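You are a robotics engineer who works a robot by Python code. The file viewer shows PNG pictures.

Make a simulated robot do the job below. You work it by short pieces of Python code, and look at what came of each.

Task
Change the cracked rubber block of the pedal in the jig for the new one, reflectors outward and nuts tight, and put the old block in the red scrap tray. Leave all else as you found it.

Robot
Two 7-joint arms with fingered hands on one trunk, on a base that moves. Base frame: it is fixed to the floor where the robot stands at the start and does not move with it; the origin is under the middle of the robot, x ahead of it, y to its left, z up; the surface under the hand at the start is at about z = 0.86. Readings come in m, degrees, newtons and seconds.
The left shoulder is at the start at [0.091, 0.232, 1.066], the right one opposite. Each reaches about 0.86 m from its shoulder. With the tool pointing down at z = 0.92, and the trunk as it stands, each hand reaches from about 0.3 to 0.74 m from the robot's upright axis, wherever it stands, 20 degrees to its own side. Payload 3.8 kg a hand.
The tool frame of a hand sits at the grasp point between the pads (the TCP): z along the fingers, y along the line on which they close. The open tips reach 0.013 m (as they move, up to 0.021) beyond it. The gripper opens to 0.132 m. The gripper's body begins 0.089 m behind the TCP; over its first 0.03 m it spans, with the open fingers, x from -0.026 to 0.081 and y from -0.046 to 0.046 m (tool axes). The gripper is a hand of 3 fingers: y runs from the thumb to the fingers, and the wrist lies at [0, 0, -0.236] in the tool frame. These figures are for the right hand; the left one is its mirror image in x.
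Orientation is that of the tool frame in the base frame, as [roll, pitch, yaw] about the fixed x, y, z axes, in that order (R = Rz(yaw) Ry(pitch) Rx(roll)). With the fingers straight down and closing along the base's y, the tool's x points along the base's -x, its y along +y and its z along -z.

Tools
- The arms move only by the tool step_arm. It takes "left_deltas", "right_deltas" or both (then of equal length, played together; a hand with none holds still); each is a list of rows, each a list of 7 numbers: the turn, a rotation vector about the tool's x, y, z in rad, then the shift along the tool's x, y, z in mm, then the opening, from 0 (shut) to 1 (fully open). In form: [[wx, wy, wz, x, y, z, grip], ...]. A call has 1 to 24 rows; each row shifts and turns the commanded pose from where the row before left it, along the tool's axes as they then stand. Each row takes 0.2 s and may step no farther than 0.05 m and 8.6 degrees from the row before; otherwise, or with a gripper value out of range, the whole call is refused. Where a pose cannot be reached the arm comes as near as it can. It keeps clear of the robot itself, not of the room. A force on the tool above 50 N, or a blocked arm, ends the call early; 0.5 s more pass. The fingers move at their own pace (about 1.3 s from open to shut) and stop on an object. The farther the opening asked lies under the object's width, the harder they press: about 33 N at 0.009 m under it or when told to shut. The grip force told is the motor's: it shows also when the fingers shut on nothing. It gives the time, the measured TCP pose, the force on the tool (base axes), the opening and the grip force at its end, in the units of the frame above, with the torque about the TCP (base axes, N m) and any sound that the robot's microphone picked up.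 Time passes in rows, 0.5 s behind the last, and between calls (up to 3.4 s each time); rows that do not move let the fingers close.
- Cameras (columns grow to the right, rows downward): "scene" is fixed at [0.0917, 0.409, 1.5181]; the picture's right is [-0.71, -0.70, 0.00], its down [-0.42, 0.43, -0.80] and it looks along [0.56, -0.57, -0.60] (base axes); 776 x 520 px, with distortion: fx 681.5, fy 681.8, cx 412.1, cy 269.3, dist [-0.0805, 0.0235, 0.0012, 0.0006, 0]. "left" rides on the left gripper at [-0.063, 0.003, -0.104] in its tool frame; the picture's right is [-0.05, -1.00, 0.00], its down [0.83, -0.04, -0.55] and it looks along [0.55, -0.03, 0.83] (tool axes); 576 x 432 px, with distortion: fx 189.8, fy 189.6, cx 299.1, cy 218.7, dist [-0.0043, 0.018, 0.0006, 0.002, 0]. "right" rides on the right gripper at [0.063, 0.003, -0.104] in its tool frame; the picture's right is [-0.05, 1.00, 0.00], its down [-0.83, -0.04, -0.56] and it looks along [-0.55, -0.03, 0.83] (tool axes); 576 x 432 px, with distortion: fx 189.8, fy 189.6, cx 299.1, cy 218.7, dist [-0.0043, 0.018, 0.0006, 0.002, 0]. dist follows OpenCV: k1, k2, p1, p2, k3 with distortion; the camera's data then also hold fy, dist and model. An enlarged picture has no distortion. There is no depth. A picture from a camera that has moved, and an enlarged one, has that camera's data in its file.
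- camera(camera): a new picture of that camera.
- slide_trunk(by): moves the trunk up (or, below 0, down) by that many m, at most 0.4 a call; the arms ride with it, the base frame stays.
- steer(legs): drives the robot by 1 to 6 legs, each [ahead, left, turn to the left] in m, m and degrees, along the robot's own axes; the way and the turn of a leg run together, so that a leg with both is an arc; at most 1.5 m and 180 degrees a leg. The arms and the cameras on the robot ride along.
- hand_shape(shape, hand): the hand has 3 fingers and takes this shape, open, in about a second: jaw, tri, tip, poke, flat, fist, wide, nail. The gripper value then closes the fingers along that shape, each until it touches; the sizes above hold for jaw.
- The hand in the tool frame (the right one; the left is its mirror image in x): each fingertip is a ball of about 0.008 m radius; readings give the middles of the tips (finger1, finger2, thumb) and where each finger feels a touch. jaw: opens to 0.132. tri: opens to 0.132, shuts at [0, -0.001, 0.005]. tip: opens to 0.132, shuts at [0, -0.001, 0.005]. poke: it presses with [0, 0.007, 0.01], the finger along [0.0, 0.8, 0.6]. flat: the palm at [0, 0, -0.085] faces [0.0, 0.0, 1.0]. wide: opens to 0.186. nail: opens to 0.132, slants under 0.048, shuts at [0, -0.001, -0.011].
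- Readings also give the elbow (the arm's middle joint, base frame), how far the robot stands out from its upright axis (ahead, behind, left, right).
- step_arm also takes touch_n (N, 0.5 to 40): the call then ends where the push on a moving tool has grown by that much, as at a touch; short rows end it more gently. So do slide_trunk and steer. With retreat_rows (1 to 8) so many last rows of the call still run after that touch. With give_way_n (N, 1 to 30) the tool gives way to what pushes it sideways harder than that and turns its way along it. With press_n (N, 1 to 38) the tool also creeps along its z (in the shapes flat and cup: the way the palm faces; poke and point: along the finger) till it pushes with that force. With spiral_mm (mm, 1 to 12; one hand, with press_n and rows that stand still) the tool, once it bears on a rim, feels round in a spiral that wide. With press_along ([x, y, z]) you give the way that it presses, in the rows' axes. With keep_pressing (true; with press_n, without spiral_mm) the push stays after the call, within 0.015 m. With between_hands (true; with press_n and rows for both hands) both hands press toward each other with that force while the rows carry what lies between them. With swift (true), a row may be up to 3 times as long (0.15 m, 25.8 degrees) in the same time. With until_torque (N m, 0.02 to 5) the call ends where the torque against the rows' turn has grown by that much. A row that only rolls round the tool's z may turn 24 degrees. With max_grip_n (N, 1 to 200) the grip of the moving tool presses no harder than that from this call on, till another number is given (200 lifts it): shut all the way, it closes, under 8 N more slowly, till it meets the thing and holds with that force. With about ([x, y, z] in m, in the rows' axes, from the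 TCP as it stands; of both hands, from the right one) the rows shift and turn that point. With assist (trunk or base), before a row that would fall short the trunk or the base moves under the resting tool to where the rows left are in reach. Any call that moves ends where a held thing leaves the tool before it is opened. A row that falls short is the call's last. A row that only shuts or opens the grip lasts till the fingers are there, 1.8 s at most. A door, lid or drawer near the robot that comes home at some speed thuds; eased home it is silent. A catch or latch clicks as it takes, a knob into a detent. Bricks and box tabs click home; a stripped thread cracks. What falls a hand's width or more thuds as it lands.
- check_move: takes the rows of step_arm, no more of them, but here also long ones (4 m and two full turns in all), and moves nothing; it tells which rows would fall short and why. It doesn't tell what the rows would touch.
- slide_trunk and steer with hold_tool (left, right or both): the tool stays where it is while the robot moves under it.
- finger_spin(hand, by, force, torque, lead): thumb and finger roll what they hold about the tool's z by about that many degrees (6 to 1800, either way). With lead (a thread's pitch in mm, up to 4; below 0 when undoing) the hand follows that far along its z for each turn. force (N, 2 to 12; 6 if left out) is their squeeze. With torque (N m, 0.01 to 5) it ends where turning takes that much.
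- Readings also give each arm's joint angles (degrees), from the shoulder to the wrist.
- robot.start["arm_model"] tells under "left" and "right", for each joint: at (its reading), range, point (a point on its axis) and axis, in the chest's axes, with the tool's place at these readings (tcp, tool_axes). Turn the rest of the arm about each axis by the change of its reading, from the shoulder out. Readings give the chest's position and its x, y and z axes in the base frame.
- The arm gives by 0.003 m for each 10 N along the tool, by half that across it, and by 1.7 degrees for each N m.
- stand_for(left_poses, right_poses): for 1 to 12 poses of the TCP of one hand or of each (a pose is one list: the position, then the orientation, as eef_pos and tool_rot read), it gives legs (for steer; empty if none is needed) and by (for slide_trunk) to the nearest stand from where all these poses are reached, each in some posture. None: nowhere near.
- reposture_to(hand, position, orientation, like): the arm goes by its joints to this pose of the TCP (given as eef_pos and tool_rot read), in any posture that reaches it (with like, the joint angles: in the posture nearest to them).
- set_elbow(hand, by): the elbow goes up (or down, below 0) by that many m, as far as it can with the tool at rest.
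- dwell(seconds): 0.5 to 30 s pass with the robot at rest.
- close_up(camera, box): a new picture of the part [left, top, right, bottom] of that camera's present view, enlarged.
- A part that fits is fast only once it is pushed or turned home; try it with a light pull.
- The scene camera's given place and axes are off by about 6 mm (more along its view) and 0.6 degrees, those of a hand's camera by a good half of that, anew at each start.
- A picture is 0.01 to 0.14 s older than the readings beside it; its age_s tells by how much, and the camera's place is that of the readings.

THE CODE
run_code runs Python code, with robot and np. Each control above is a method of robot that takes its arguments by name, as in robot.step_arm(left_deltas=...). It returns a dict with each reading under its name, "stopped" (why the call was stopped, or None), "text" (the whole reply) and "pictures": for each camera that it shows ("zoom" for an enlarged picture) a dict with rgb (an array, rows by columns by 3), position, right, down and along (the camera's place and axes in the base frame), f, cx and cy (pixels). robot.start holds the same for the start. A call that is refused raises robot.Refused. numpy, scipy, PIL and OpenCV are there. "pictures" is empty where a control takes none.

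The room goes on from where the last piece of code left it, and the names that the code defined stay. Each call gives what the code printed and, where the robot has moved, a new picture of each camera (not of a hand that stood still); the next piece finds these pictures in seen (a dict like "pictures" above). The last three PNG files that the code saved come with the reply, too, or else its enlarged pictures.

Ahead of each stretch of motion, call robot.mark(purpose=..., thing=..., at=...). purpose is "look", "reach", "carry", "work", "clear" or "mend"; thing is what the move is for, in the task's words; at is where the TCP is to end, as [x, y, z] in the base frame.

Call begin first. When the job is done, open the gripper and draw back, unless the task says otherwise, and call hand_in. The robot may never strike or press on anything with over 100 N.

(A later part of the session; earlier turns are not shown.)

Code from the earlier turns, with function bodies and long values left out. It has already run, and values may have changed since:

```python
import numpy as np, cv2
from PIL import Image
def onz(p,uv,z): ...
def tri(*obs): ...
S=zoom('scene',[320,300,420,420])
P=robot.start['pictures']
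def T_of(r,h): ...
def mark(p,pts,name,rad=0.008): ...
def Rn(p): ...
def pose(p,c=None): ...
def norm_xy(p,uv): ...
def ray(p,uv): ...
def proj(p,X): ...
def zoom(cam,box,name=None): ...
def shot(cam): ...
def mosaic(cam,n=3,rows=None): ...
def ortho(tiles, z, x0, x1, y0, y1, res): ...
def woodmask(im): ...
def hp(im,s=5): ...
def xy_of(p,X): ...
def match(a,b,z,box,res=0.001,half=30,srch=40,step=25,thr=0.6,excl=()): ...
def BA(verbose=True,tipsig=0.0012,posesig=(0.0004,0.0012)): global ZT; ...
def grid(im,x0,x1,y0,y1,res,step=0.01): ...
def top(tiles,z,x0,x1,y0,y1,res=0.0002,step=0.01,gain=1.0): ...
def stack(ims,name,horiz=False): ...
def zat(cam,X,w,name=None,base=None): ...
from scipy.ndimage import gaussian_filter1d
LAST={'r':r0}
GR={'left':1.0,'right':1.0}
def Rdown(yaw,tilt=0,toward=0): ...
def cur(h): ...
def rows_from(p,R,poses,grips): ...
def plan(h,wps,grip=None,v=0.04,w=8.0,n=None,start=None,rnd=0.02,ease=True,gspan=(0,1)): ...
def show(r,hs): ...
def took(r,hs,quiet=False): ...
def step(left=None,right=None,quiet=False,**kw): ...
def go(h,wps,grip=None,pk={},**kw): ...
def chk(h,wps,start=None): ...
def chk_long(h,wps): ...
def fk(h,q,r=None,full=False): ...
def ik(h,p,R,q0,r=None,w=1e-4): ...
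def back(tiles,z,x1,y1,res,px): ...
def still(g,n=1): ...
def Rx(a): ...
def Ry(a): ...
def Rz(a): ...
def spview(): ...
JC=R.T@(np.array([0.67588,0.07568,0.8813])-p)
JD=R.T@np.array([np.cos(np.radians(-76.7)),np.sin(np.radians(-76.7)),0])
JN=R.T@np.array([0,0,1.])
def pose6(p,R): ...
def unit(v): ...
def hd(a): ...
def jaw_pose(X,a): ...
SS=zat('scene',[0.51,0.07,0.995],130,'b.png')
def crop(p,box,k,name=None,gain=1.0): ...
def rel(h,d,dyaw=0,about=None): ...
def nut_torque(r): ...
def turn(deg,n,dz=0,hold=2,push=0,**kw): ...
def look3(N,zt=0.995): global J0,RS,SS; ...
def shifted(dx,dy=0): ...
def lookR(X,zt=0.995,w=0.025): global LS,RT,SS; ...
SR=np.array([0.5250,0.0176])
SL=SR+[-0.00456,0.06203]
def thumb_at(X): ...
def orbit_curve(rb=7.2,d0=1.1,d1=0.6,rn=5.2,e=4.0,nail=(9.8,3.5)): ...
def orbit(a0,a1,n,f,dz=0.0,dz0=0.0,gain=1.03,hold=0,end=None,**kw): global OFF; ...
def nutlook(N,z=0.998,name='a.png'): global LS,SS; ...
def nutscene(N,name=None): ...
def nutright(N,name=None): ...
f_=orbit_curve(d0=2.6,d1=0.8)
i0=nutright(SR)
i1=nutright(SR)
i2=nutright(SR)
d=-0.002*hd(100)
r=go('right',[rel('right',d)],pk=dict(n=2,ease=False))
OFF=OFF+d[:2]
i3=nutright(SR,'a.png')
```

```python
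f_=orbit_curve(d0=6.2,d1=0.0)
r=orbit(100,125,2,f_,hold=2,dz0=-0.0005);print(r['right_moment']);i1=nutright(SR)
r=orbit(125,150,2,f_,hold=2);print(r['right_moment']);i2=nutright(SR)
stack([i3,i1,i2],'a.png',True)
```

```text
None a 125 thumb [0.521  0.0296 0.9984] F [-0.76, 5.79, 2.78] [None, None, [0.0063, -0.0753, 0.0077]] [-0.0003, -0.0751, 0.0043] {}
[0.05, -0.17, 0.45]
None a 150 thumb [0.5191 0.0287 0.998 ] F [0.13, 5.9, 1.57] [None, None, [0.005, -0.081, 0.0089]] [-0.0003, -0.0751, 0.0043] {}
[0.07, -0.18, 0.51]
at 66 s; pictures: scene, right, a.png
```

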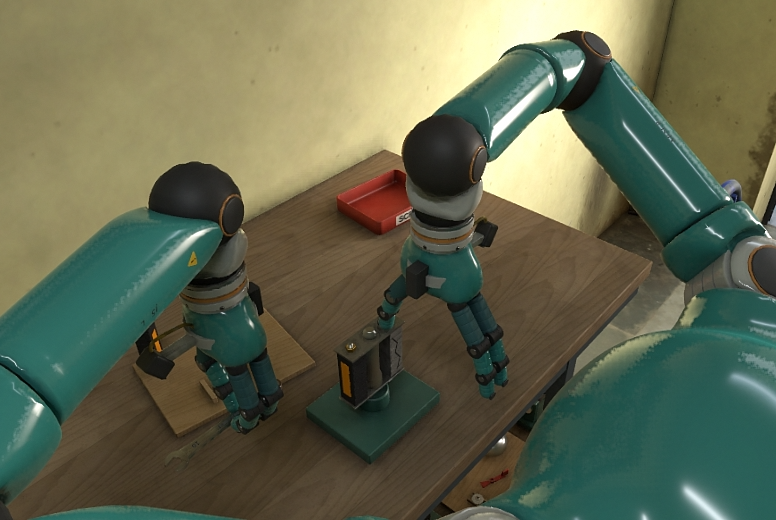

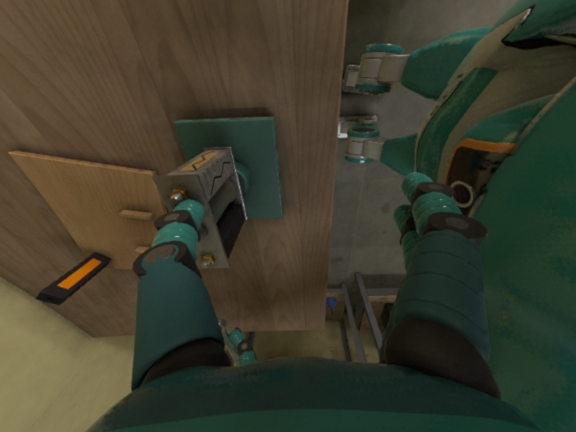

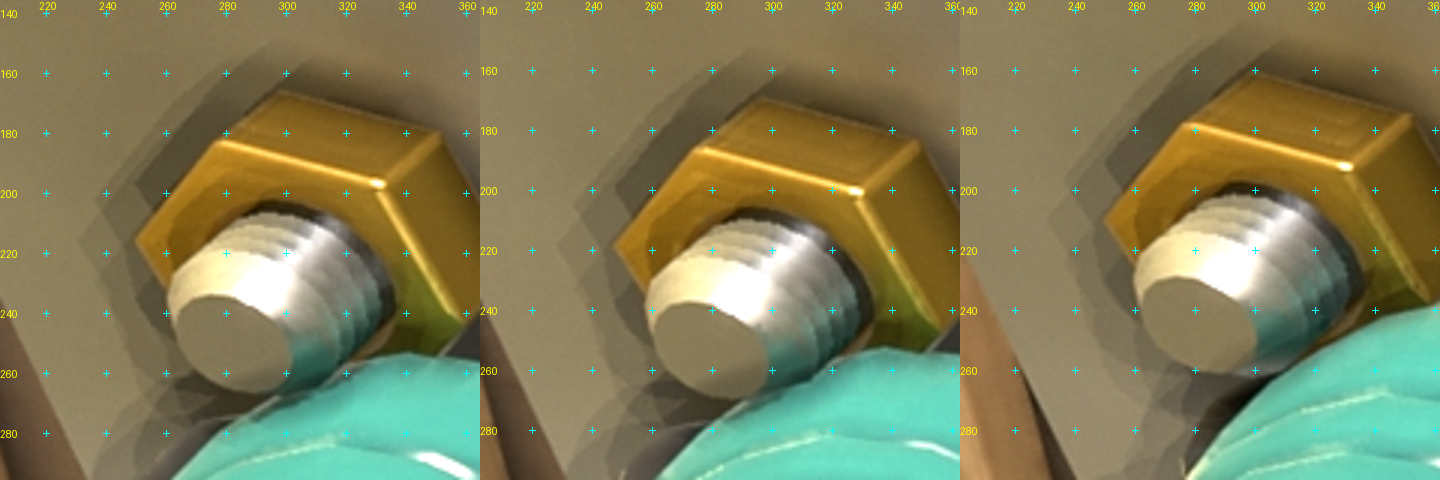

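```python
def path_pts(pts,dz=None,hold=0,**kw):
    global OFF
    p,R=cur('right');poses=[]
    for i,o in enumerate(pts): poses.append((p+np.r_[o-OFF,0 if dz is None else dz[i]],R))
    r=step(right=rows_from(p,R,poses,[GR['right']]*len(poses))+still(GR['right'],hold),quiet=True,**kw);OFF=np.array(pts[-1])
    p,R=cur('right');X=p+R@np.array(r['right_fingertips'][2]);d=X[:2]-CEN;F=np.array(r.get('right_mean force',r['right_ft_force']));n=d/np.linalg.norm(d)
    print(r['stopped'],'thumb at %.0f deg r %.1f z %.4f'%(np.degrees(np.arctan2(d[1],d[0]))%360,np.linalg.norm(d)*1e3,X[2]),'Fn %.1f Ft %.1f Fz %.1f'%(F[:2]@n,n[0]*F[1]-n[1]*F[0],F[2]),r.get('right_touch'),{k:v for k,v in r.items() if 'sound' in k or 'heard' in k})
    return r
pol=lambda a,r_: r_*1e-3*hd(a)[:2]
CEN=SR.copy()
r=path_pts([pol(160,13),pol(190,14),pol(225,13),pol(255,11),pol(285,8),pol(320,7),pol(350,7)],hold=2)
i1=nutscene(SR)
r=path_pts([pol(20,7),pol(50,7)],hold=2)
i2=nutscene(SR)
stack([i1,i2],'a.png',True)
```

```text
None thumb at 140 deg r 9.8 z 0.9994 Fn 15.9 Ft -2.0 Fz 7.9 [None, None, [0.005, -0.0718, 0.0103]] {}
None thumb at 42 deg r 11.6 z 0.9993 Fn 1.3 Ft -0.6 Fz 0.9 [None, None, [0.0043, -0.0733, 0.0079]] {}
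at 69 s; pictures: scene, right, a.png
```

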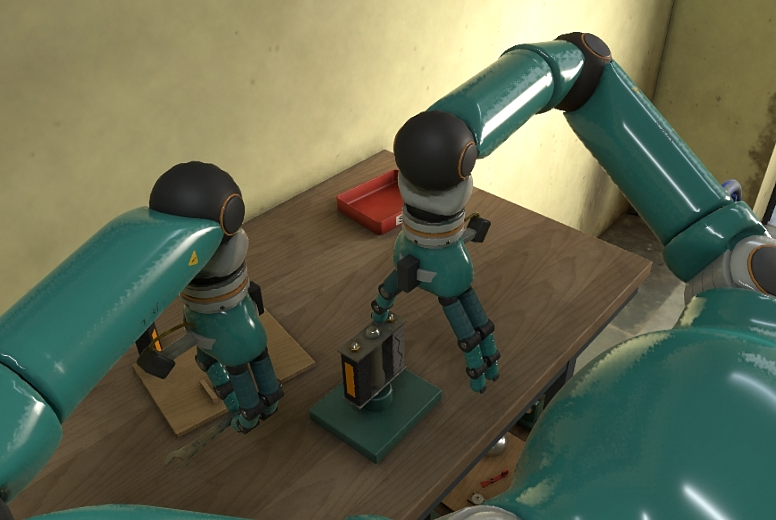

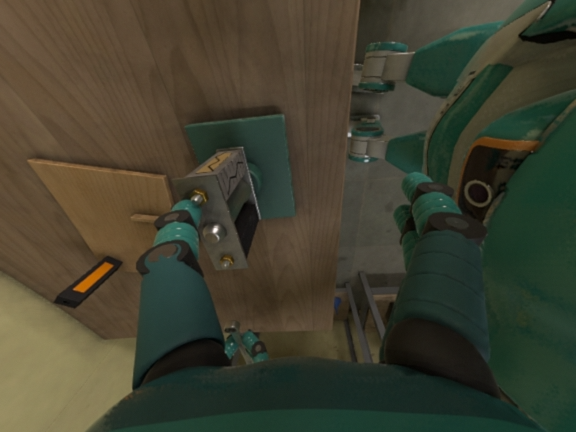

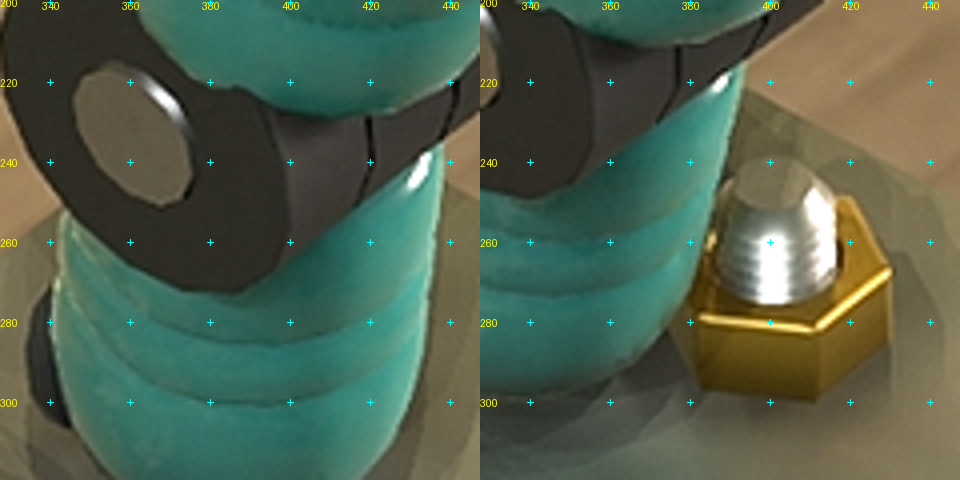

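```python
SS=zoom('scene',[305,295,435,382],'a.png');LS=zoom('left',[230,290,326,362],'b.png');SJ=zoom('scene',[290,350,460,470],'c.png')
print(r['right_moment'],r['right_eef_pos'],r['right_tool_rot'])
```

```text
[0.0, -0.14, 0.06] [0.4572, 0.0194, 1.0018] [179.9, 0.1, -85.8]
at 69 s; pictures: a.png, b.png, c.png
```

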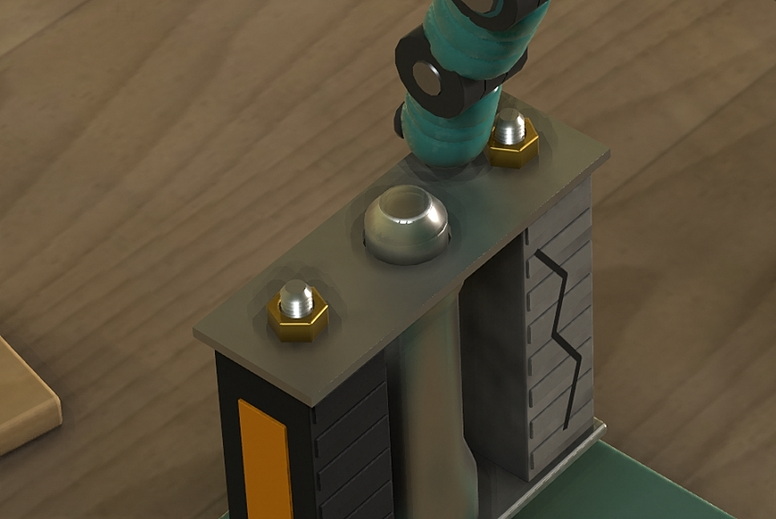

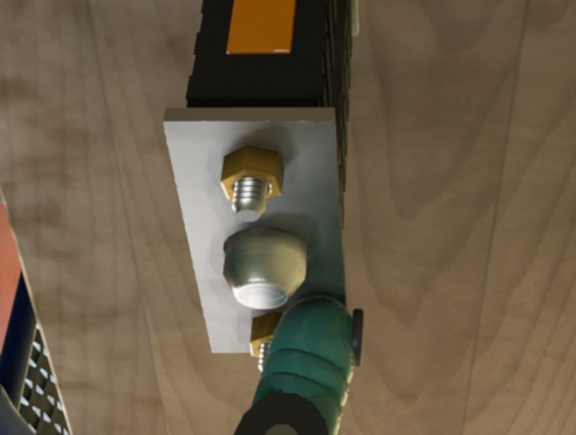

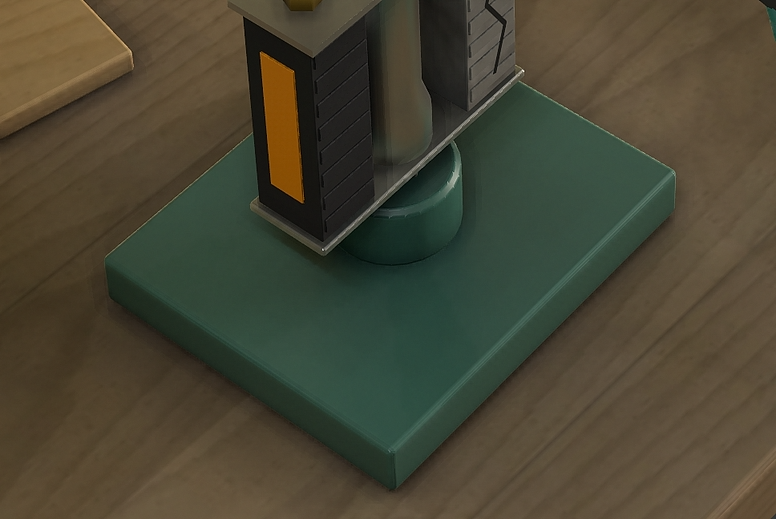

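```python
a,b=onz(SS,(296,287),0.9995),onz(SS,(510,114),0.9995);print(a,b,onz(SS,(403,203),1.0005),'before',onz(S,(304,188),0.9995),onz(S,(467,68),0.9995))
dL=(a-onz(S,(304,188),0.9995))[:2];dR=(b-onz(S,(467,68),0.9995))[:2];print(dL,dR)
SR=SR+dR;SL=SL+dL;PA=np.degrees(np.arctan2(*(SL-SR)[::-1]));print(SR,SL,PA,np.linalg.norm(SL-SR))
OPW=0.68;FM=np.array([0,0.0527,0.005])
def wedge_at(X,yaw): R=Rdown(yaw);return (np.array(X)-R@FM,R)
p,R=cur('right')
up=(p+[0.002,0.002,0.018],R)
tgt=wedge_at(np.r_[SR,1.013],125)
mid=wedge_at(np.r_[SR,1.022],200)
rows=plan('right',[up],n=2,ease=False)+plan('right',[mid,tgt],grip=OPW,start=up,v=0.03,w=8.2,gspan=(0,0.5))
print(len(rows),robot.check_move(right_deltas=rows[:24])['text'])
```

```text
[0.5171 0.0763 0.9995] [0.5242 0.0147 0.9995] [0.5192 0.0474 1.0005] before [0.5198 0.0799 0.9995] [0.5239 0.0185 0.9995]
[-0.0027 -0.0036] [ 0.0003 -0.0038]
[0.5253 0.0138] [0.5178 0.076 ] 96.88923088518106 0.06269472013676057
22 every row is in reach
right fingertips at the last pose, as now bent (base frame): [[0.534, 0.035, 1.012], [0.548, 0.015, 1.012], [0.417, -0.061, 1.015]]
at 69 s; pictures: scene
```

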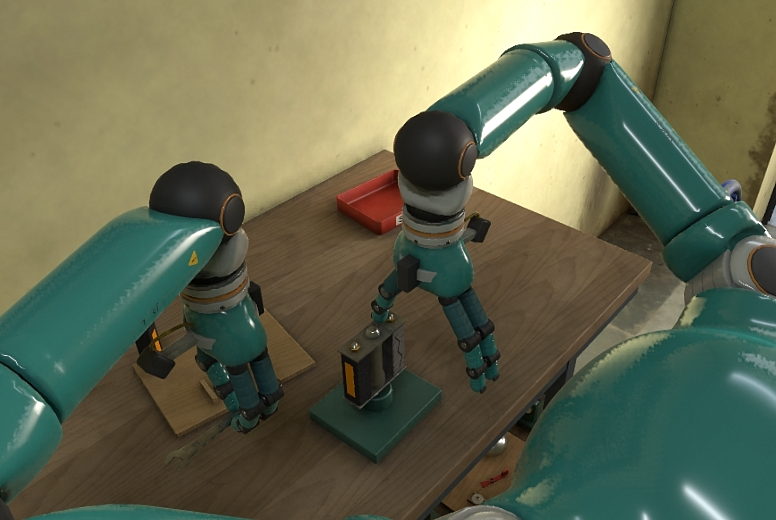

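```python
rows=plan('right',[up],n=2,ease=False)+plan('right',[(tgt[0]+[-0.004,0,0.004],Rdown(150)),tgt],grip=OPW,start=up,v=0.03,w=8.2,gspan=(0,0.5))
robot.mark(purpose='reach',thing='right nut',at=[float(v) for v in tgt[0]-[0,0,0.014]])
r=step(right=rows);print(r['right_fingertips'])
lookR(np.r_[SR,1.0])
```

```text
t 74.3 right [0.481, -0.0181, 1.0153] [179.9, -0.1, 125.0] F [0.4, 0.7, -0.1] M [0.01, 0.01, -0.01] w 0.088 gf 0.1
{'left_touch': [[-0.0123, 0.0053, 0.0053], [0.0107, 0.0047, 0.0041], [-0.0004, -0.006, 0.0043]], "right joints allow a turn about the tool's z of": [120.0, -240.0]}
[[0.0112, 0.0526, 0.0063], [-0.012, 0.053, 0.0061], [0.0006, -0.0535, 0.0042]]
at 74 s; pictures: scene, right, a.png, b.png, c.png
```

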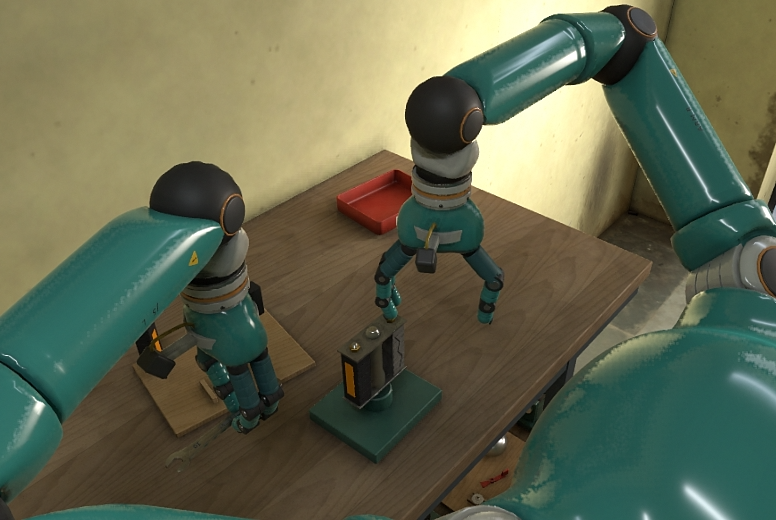

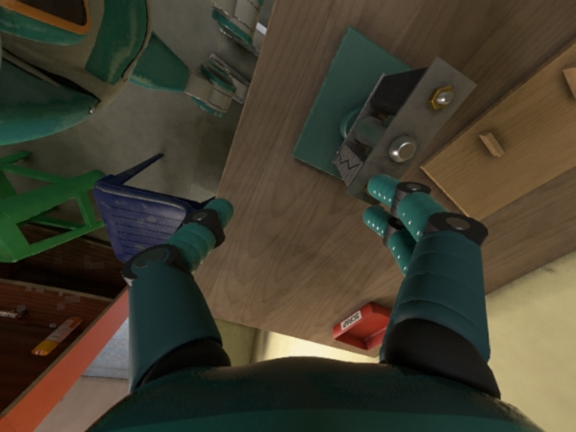

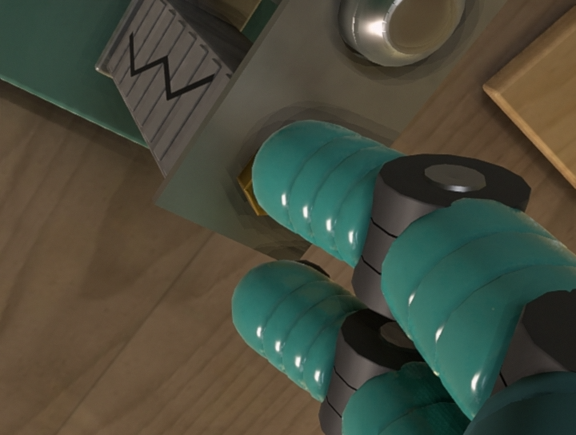

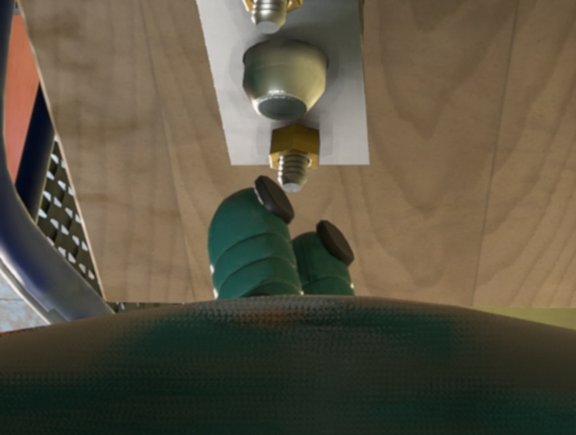

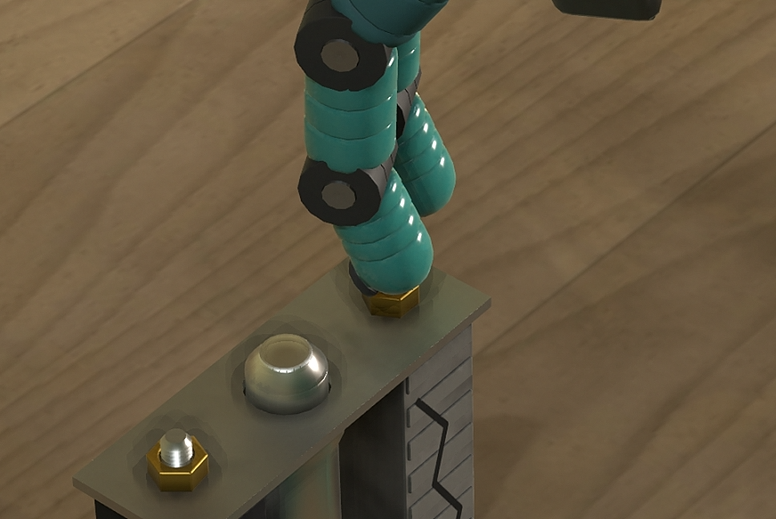

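```python
f1,e1=tri((LS,(251,228)),(SS,(391,254)));f2,e2=tri((LS,(313,266)),(SS,(419,180)));print(f1,e1,f2,e2,(f1+f2)/2,np.linalg.norm(f1-f2))
print('stud',onz(LS,(292,187),0.9992),tri((LS,(268,26)),(SS,(175,435))),tri((LS,(283,108)),(SS,(284,352))))
p,R=cur('right');print([p+R@np.array(t) for t in r['right_fingertips']])
print('dome by right cam',onz(RT,(418,22),1.0005))
```

```text
[0.5185 0.0196 1.008 ] [0.0003, 0.0003] [ 0.5317 -0.0005  1.0068] [0.0003, 0.0003] [0.5251 0.0096 1.0074] 0.024065023024532433
stud [0.5256 0.0167 0.9992] (array([0.5185, 0.0754, 0.998 ]), [0.0002, 0.0002]) (array([0.5222, 0.0447, 0.997 ]), [0.0001, 0.0001])
[array([0.5177, 0.0213, 1.0091]), array([0.5313, 0.0025, 1.0093]), array([ 0.4368, -0.0483,  1.011 ])]
dome by right cam [0.5181 0.046  1.0005]
at 74 s; pictures: none, as the robot has not moved
```

```python
FM=np.array([-0.0003,0.0528,0.006])
r=go('right',[rel('right',[0.0008,0.0024,-0.003]),rel('right',[0.0008,0.0024,-0.015])],pk=dict(n=8,ease=False,rnd=0),touch_n=5)
p,R=cur('right');print([p+R@np.array(t) for t in r['right_fingertips']])
lookR(np.r_[SR,1.0])
```

```text
STOPPED stopped in row 8 (right hand): the force on the tool changed by as much as was asked; the commanded pose now lies on the row's line, as far along as the tool got
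t 76.7 right [0.4806, -0.0148, 1.0047] [179.9, 0.0, 125.0] F [1.1, 0.1, 1.9] M [0.04, -0.06, -0.04] w 0.0881 gf 0.1
{'left_touch': [[-0.0124, 0.0044, 0.0048], [0.0113, 0.0055, 0.0052], [-0.0001, -0.006, 0.0048]], 'right_touch': [[0.0121, 0.0564, 0.0141], [-0.0061, 0.0525, 0.0087], None], "right joints allow a turn about the tool's z of": [120.0, -240.0], 'stopped in row 8 (right hand)': "the force on the tool changed by as much as was asked; the commanded pose now lies on the row's line, as far along as the tool got"}
[array([0.5169, 0.0254, 0.9996]), array([0.5305, 0.0058, 1.0004]), array([ 0.4364, -0.045 ,  1.0004])]
at 77 s; pictures: scene, right, a.png, b.png, c.png
```

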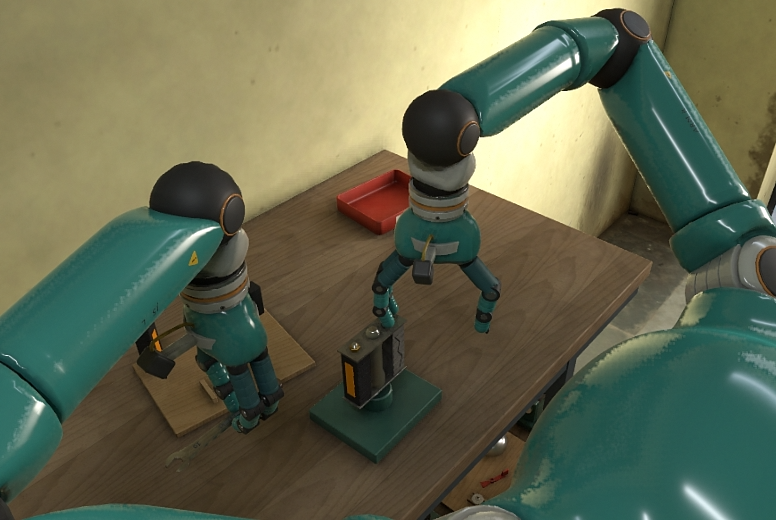

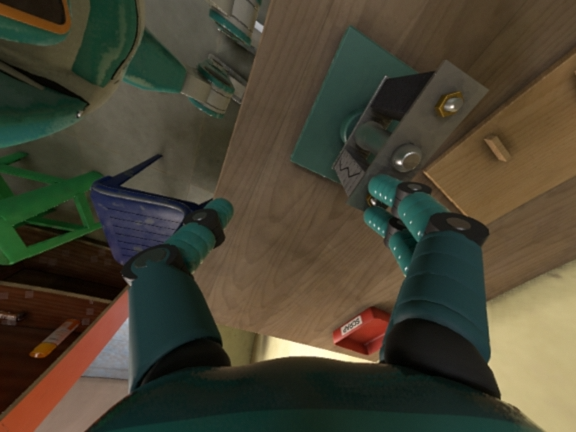

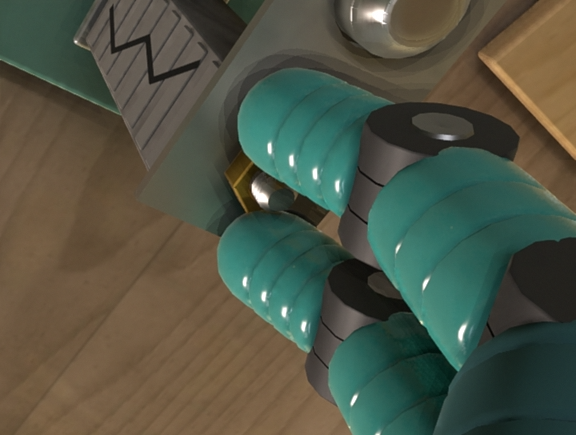

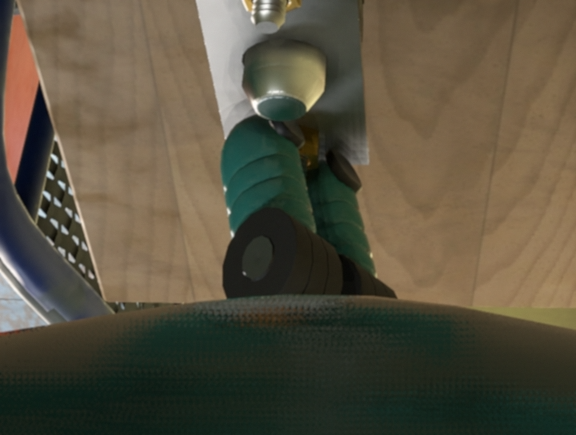

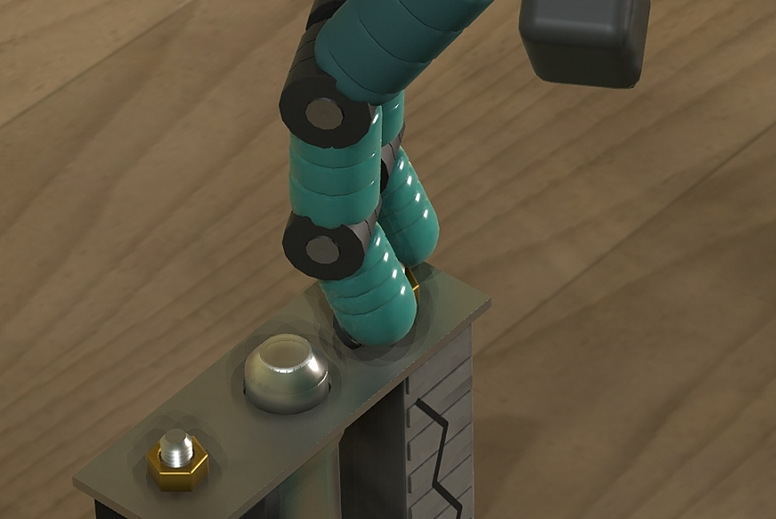

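```python
OPW=0.88
p,R=cur('right');sh=-R@np.array([0.001,0.0132,0])
a=(p+[0,0,0.004]+0.3*sh,R);b=(p+sh+[0,0,0.004],R)
r=step(right=rows_from(p,R,[a,b],[0.72,OPW]),quiet=True)
r=go('right',[rel('right',[0,0,-0.009])],pk=dict(n=6,ease=False),touch_n=7)
p,R=cur('right');print(r['right_fingertips'],[p+R@np.array(t) for t in r['right_fingertips']])
lookR(np.r_[SR,1.0])
```

```text
STOPPED stopped in row 6 (right hand): the force on the tool changed by as much as was asked; the commanded pose now lies on the row's line, as far along as the tool got
t 79.5 right [0.4709, -0.0232, 1.0022] [179.6, 0.1, 124.9] F [0.0, 0.6, 0.7] M [0.0, -0.04, 0.01] w 0.1158 gf 0.0
{'left_touch': [[-0.0121, 0.0045, 0.0041], [0.0117, 0.0058, 0.0054], [-0.0001, -0.0062, 0.0053]], 'right_touch': [[0.0062, 0.0655, 0.0095], [-0.0058, 0.0657, 0.0094], None], "right joints allow a turn about the tool's z of": [120.0, -240.0], 'stopped in row 6 (right hand)': "the force on the tool changed by as much as was asked; the commanded pose now lies on the row's line, as far along as the tool got"}
[[0.0115, 0.0654, 0.0049], [-0.0112, 0.0658, 0.0047], [0.0004, -0.0682, 0.0035]] [array([0.518 , 0.0237, 0.9977]), array([0.5313, 0.0053, 0.998 ]), array([ 0.4148, -0.0619,  0.9982])]
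at 79 s; pictures: scene, right, a.png, b.png, c.png
```

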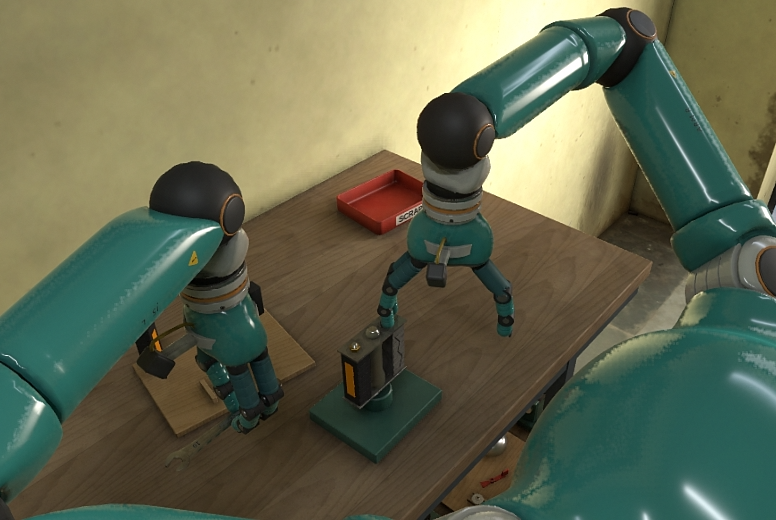

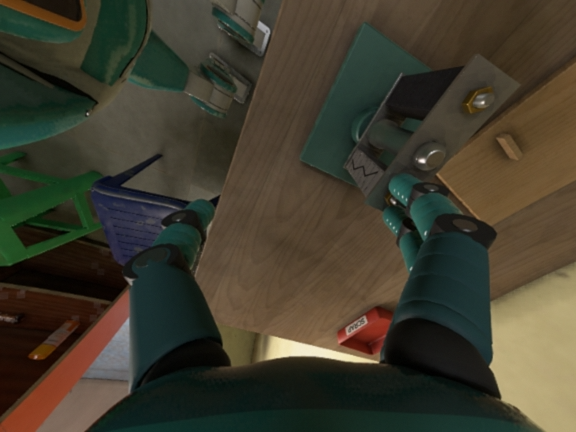

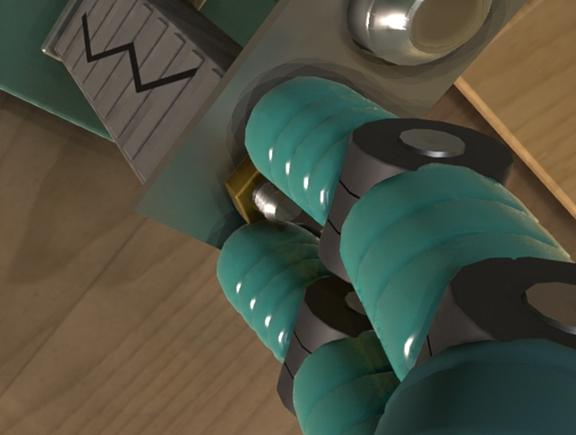

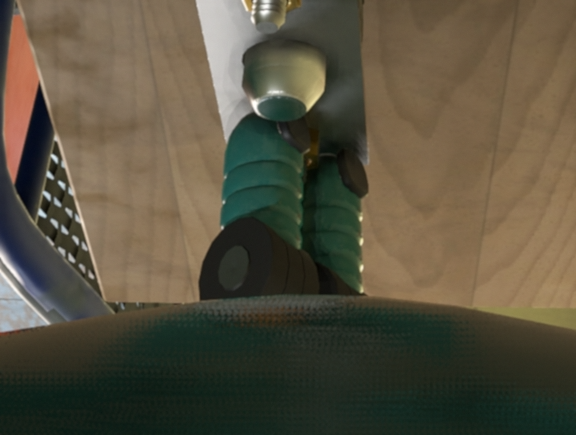

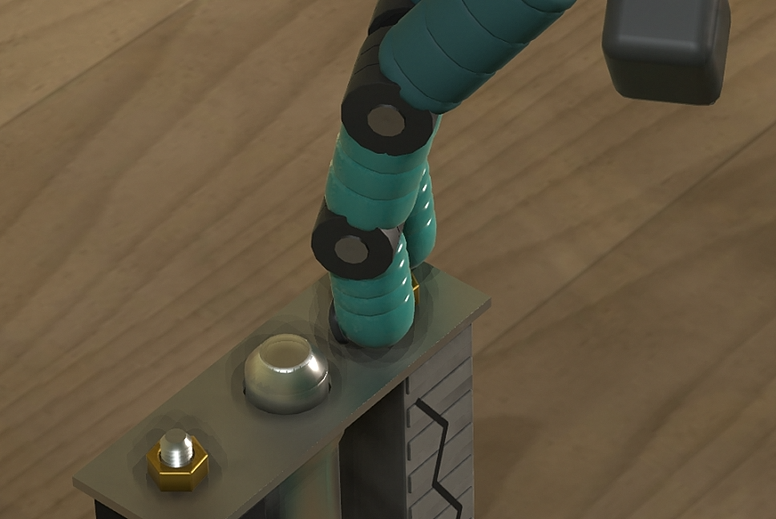

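```python
FM=np.array([0.0,0.0656,0.005])
def wturn(deg,n,dz=0,dz0=0,hold=0,quiet=False,**kw):
    # deg>0: anticlockwise from above; dz>0: up
    rows=[[0,0,float(-np.radians(deg/n)),0,0,float(-dz/n*1e3-(dz0*1e3 if i==0 else 0)),GR['right']] for i in range(n)]+still(GR['right'],hold)
    r=step(right=rows,about=[float(v) for v in FM],quiet=True,**kw);wshow(r);return r
def wshow(r):
    p,R=T_of(r,'right');t=np.array(r['right_fingertips']);X=p+R@(t[0]+t[1])/2;F=np.array(r.get('right_mean force',r['right_ft_force']))
    print(r['stopped'] or '','t',r['t'],'yaw %.1f'%(r['right_tool_rot'][2]%360),'mid',X,'F',F,'T %.3f'%(np.array(r['right_moment'])+np.cross(p-X,F))[2],'tips',t[:2].tolist(),r.get('right_touch'),{k:v for k,v in r.items() if 'sound' in k or 'heard' in k})
robot.mark(purpose='work',thing='unscrew the right nut',at=[float(v) for v in wedge_at(np.r_[SR,0.998],300)[0]])
i0=nutright(SR)
r=wturn(40,6,dz0=-0.0012,hold=2)
i1=nutright(SR);i2=nutlook(SR,name='b.png')
stack([i0,i1],'a.png',True)
```

```text
t 81.5 yaw 165.1 mid [0.524  0.0147 0.9987] F [ 0.27 -0.94  4.69] T 0.013 tips [[0.0122, 0.0652, 0.0051], [-0.0112, 0.0658, 0.0047]] [[0.0072, 0.068, 0.0095], [-0.0091, 0.0699, 0.0115], None] {}
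at 82 s; pictures: scene, right, b.png, a.png
```

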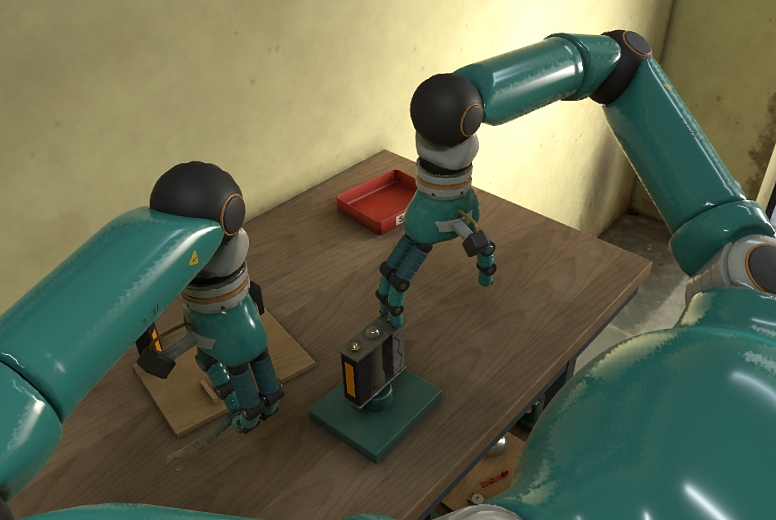

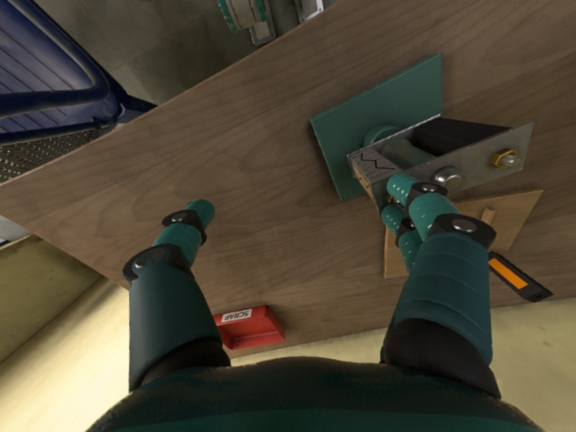

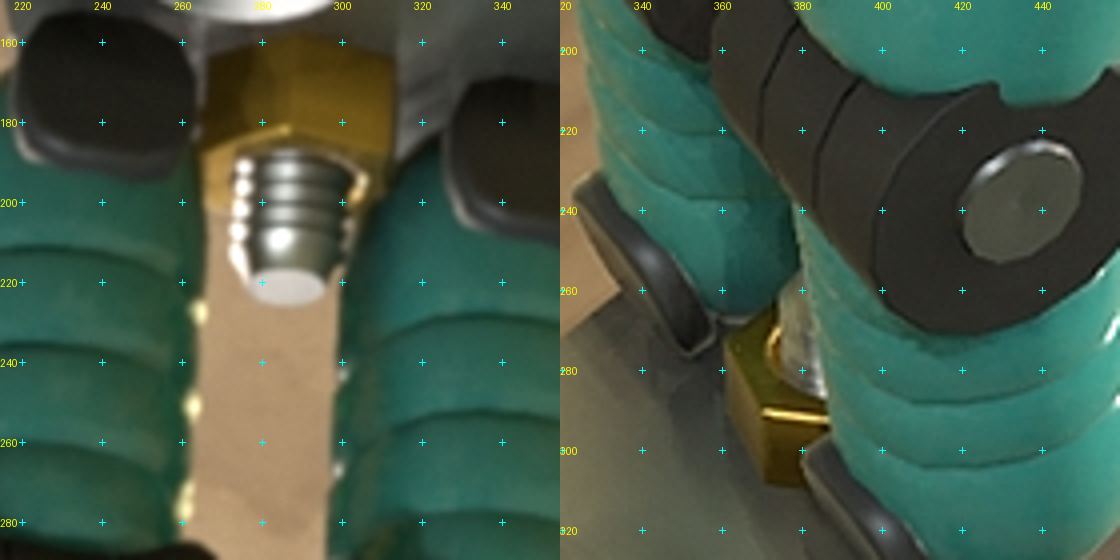

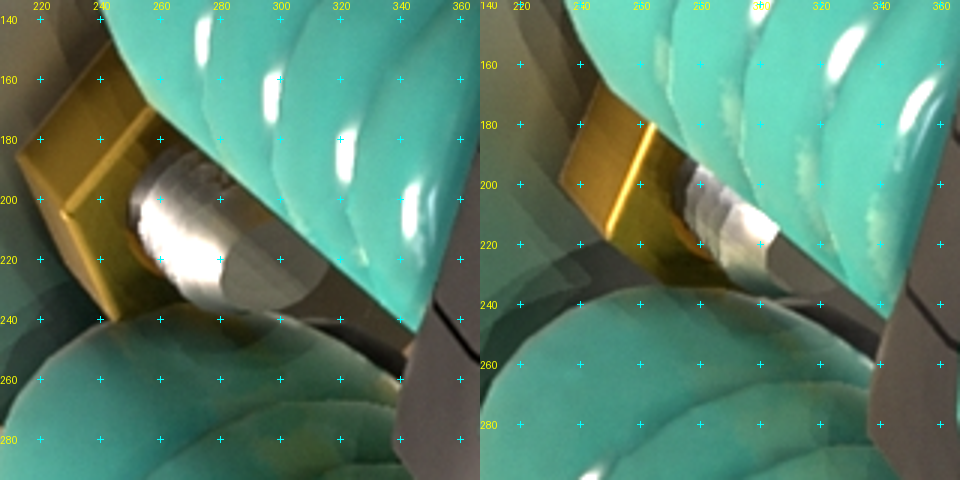

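```python
r=wturn(20,3,dz0=-0.0025,hold=2)
i0=nutlook(SR,name=None)
r=wturn(30,4,hold=2)
i1=nutlook(SR,name=None)
stack([i0,i1],'a.png')
```

```text
t 83.0 yaw 184.5 mid [0.5247 0.0151 0.9984] F [ 0.91 -2.5   8.85] T 0.028 tips [[0.0121, 0.0668, 0.0044], [-0.0119, 0.0678, 0.005]] [[0.0094, 0.071, 0.0116], [-0.0073, 0.0682, 0.0095], None] {}
 t 84.3 yaw 214.8 mid [0.5244 0.0153 0.9983] F [ 2.42 -0.16  7.45] T -0.043 tips [[0.0111, 0.0665, 0.0045], [-0.0124, 0.0661, 0.0051]] [[0.009, 0.0686, 0.0117], [-0.0091, 0.0697, 0.0104], None] {}
at 84 s; pictures: scene, right, a.png
```

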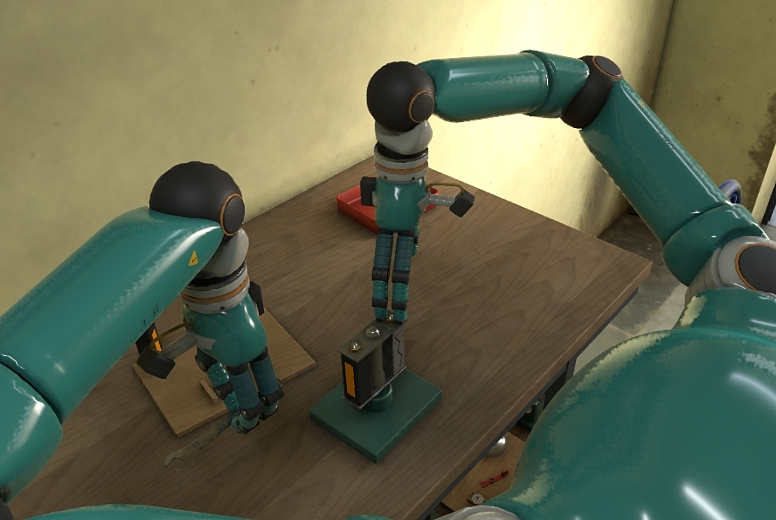

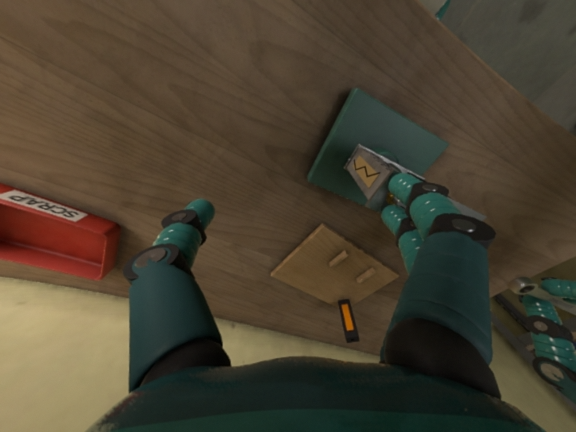

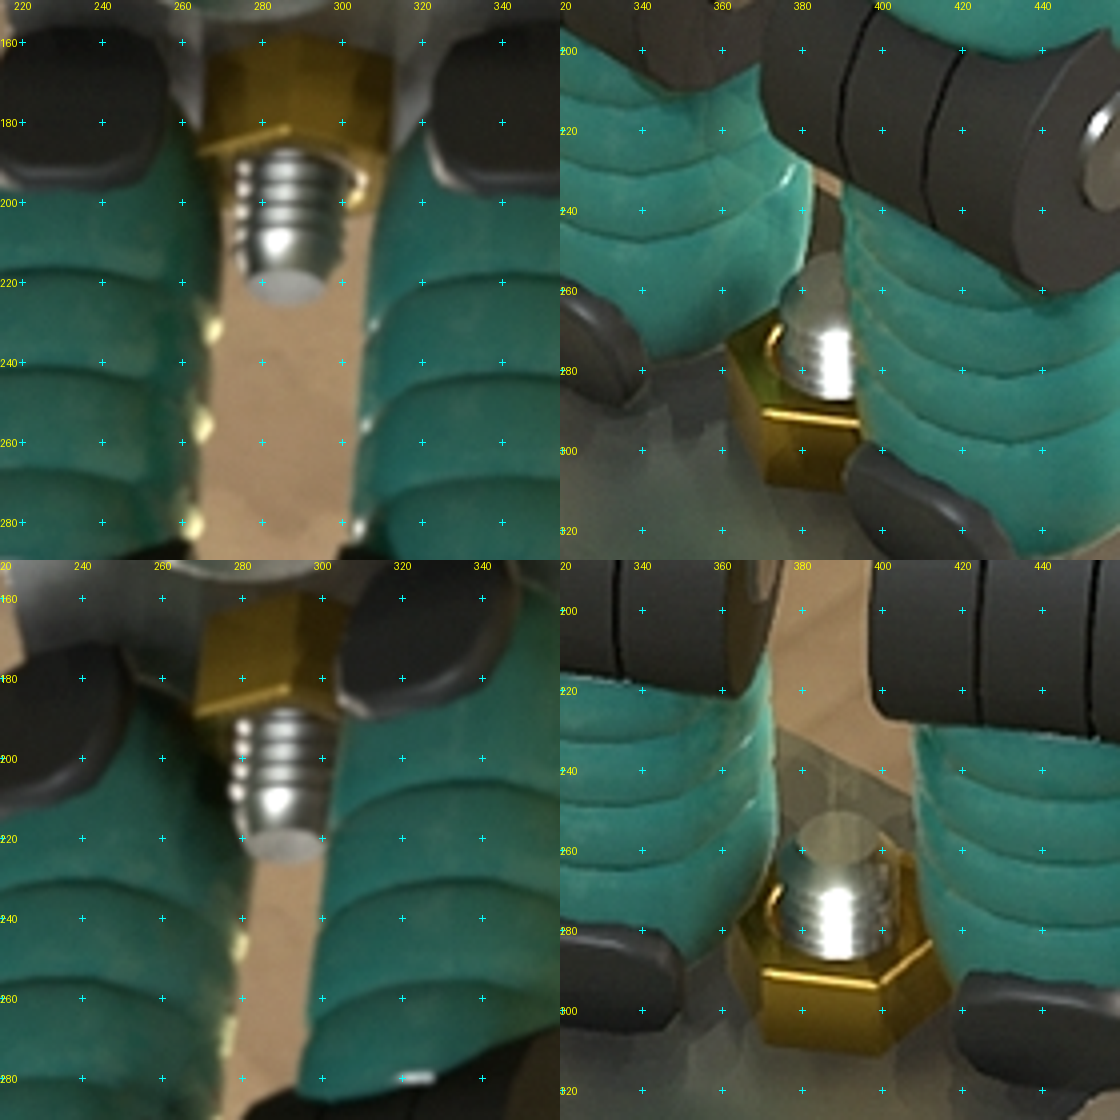

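```python
ql=LAST['r']['left_joint angles']
for N,angs in ((SR,(-13.3,40,100,166.7)),(SL,(-133,-110,-50,10,70))):
    q=ql
    for a in angs:
        s=ik('left',*jaw_pose(np.r_[N,0.9945],a),q if a>-100 else [135,60,-85,100,-70,90,-130]);q=s[0];print(a,s)
aR=-13.3
pre=jaw_pose(np.r_[SR,0.9945]-0.0135*hd(aR),aR)
wl=[([0.45,0.20,1.025],Rdown(235)),([0.42,0.10,1.03],Rdown(170)),(pre[0]+[-0.004,0.004,0.008],pre[1]),pre]
rl=still(0.0,2)+plan('left',wl,v=0.025,w=7.5,rnd=0.025)
p,R=cur('right')
up=(p+[0,0,0.016],R)
rr_=plan('right',[up],n=2,ease=False)+plan('right',[([0.54,-0.13,1.04],Rdown(245)),([0.525,-0.22,1.04],Rdown(274))],start=up,n=11)
rr_+=still(GR['right'],len(rl)-len(rr_));print(len(rl))
print(robot.check_move(left_deltas=rl,right_deltas=rr_)['text'])
```

```text
-13.3 (array([144.,  55., -72., 124., -57.,  93., -17.]), 0.0, array([0.485, 0.336, 1.222]))
40 (array([154.,  44., -83., 113., -52.,  85.,  32.]), 0.0, array([0.479, 0.263, 1.259]))
100 (array([158.,  36., -97.,  94., -47.,  80.,  75.]), 0.0, array([0.471, 0.221, 1.272]))
166.7 (array([ 166.,   39., -117.,   88.,  -37.,   72.,  121.]), 0.0, array([0.448, 0.236, 1.297]))
-133 (array([ 135.,   68.,  -76.,  109.,  -65.,   94., -166.]), 0.0, array([0.468, 0.405, 1.184]))
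-110 (array([ 138.,   73.,  -78.,  116.,  -64.,   93., -142.]), 0.0, array([0.446, 0.428, 1.193]))
-50 (array([150.,  77., -84., 131., -57.,  90., -72.]), 0.0, array([0.414, 0.438, 1.224]))
10 (array([164.,  63., -95., 130., -48.,  80.,  -5.]), 0.0, array([0.419, 0.363, 1.286]))
70 (array([ 170.,   48., -107.,  114.,  -41.,   73.,   45.]), 0.0, array([0.421, 0.282, 1.316]))
21
every row is in reach
left fingertips at the last pose, as now bent (base frame): [[0.455, 0.057, 0.996], [0.434, 0.07, 0.996], [0.433, 0.044, 0.996]]
right fingertips at the last pose, as now bent (base frame): [[0.461, -0.236, 1.034], [0.459, -0.212, 1.034], [0.593, -0.214, 1.035]]
at 84 s; pictures: scene
```

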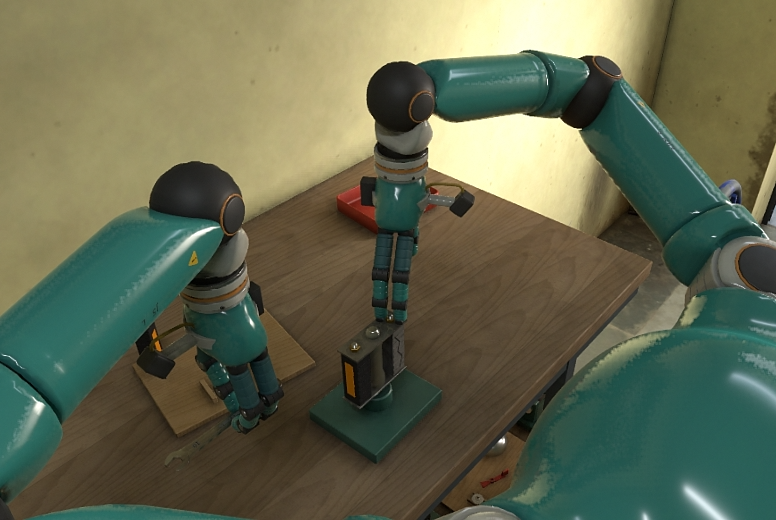

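```python
pre=jaw_pose(np.r_[SR,0.9955]-0.014*hd(aR),aR)
wl=[([0.45,0.20,1.025],Rdown(235)),([0.42,0.10,1.03],Rdown(170)),(pre[0]+[-0.004,0.004,0.008],pre[1]),pre]
rl=still(0.0,2)+plan('left',wl,v=0.025,w=7.5,rnd=0.025)
up=(p+[0,0,0.02],R)
rr_=plan('right',[up],n=2,ease=False)+plan('right',[([0.54,-0.13,1.04],Rdown(245)),([0.525,-0.22,1.04],Rdown(274))],start=up,n=11)
rr_+=still(GR['right'],len(rl)-len(rr_))
robot.mark(purpose='carry',thing='spanner to the right nut',at=[float(v) for v in pre[0]])
r=step(left=rl,right=rr_)
def jawview(res=0.00005,dz=0.0025,name=None,gain=1.4):
    # view in the jaw's own frame: up = jaw direction, origin = jaw centre as first measured
    z=zoom('left',[240,0,336,72]);p,R=cur('left');n=R@unit(JN);d=unit(R@JD-n*((R@JD)@n));l=np.cross(n,d);c=p+R@JC+n*dz
    a=np.arange(0.016,-0.012,-res);b=np.arange(0.014,-0.014,-res)
    X=c+a[:,None,None]*d+b[None,:,None]*l;uv=proj(z,X).astype(np.float32)
    im=cv2.remap(z['rgb'],uv[...,0],uv[...,1],cv2.INTER_LINEAR)
    if name: Image.fromarray(np.clip(im*gain,0,255).astype(np.uint8)).save(name)
    return im
jv=jawview(name='a.png')
def side(N,z=0.996,name='b.png',cam='right'):
    X=np.r_[N[:2],z];Z=zat(cam,X,96);u,v=proj(Z,X).astype(int);return crop(Z,(u-80,v-45,u+100,v+45),5,name,1.4)
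side(SR)
```

```text
t 89.0 left [0.4393, 0.054, 1.0015] [177.0, 0.1, 150.5] F [0.8, 1.5, -0.3] M [0.0, -0.01, -0.02] w 0.0051 gf 16.3
t 89.0 right [0.5249, -0.2192, 1.0395] [179.8, -0.8, -85.9] F [0.1, 0.1, -0.2] M [0.0, -0.03, 0.02] w 0.1162 gf 0.0
{'left_touch': [[-0.0116, 0.0051, 0.0047], [0.0126, 0.0052, 0.0053], [-0.0003, -0.0067, 0.0051]], "left joints allow a turn about the tool's z of": [170.0, -200.0], "right joints allow a turn about the tool's z of": [290.0, -60.0]}
at 89 s; pictures: scene, right, left, a.png, b.png
```

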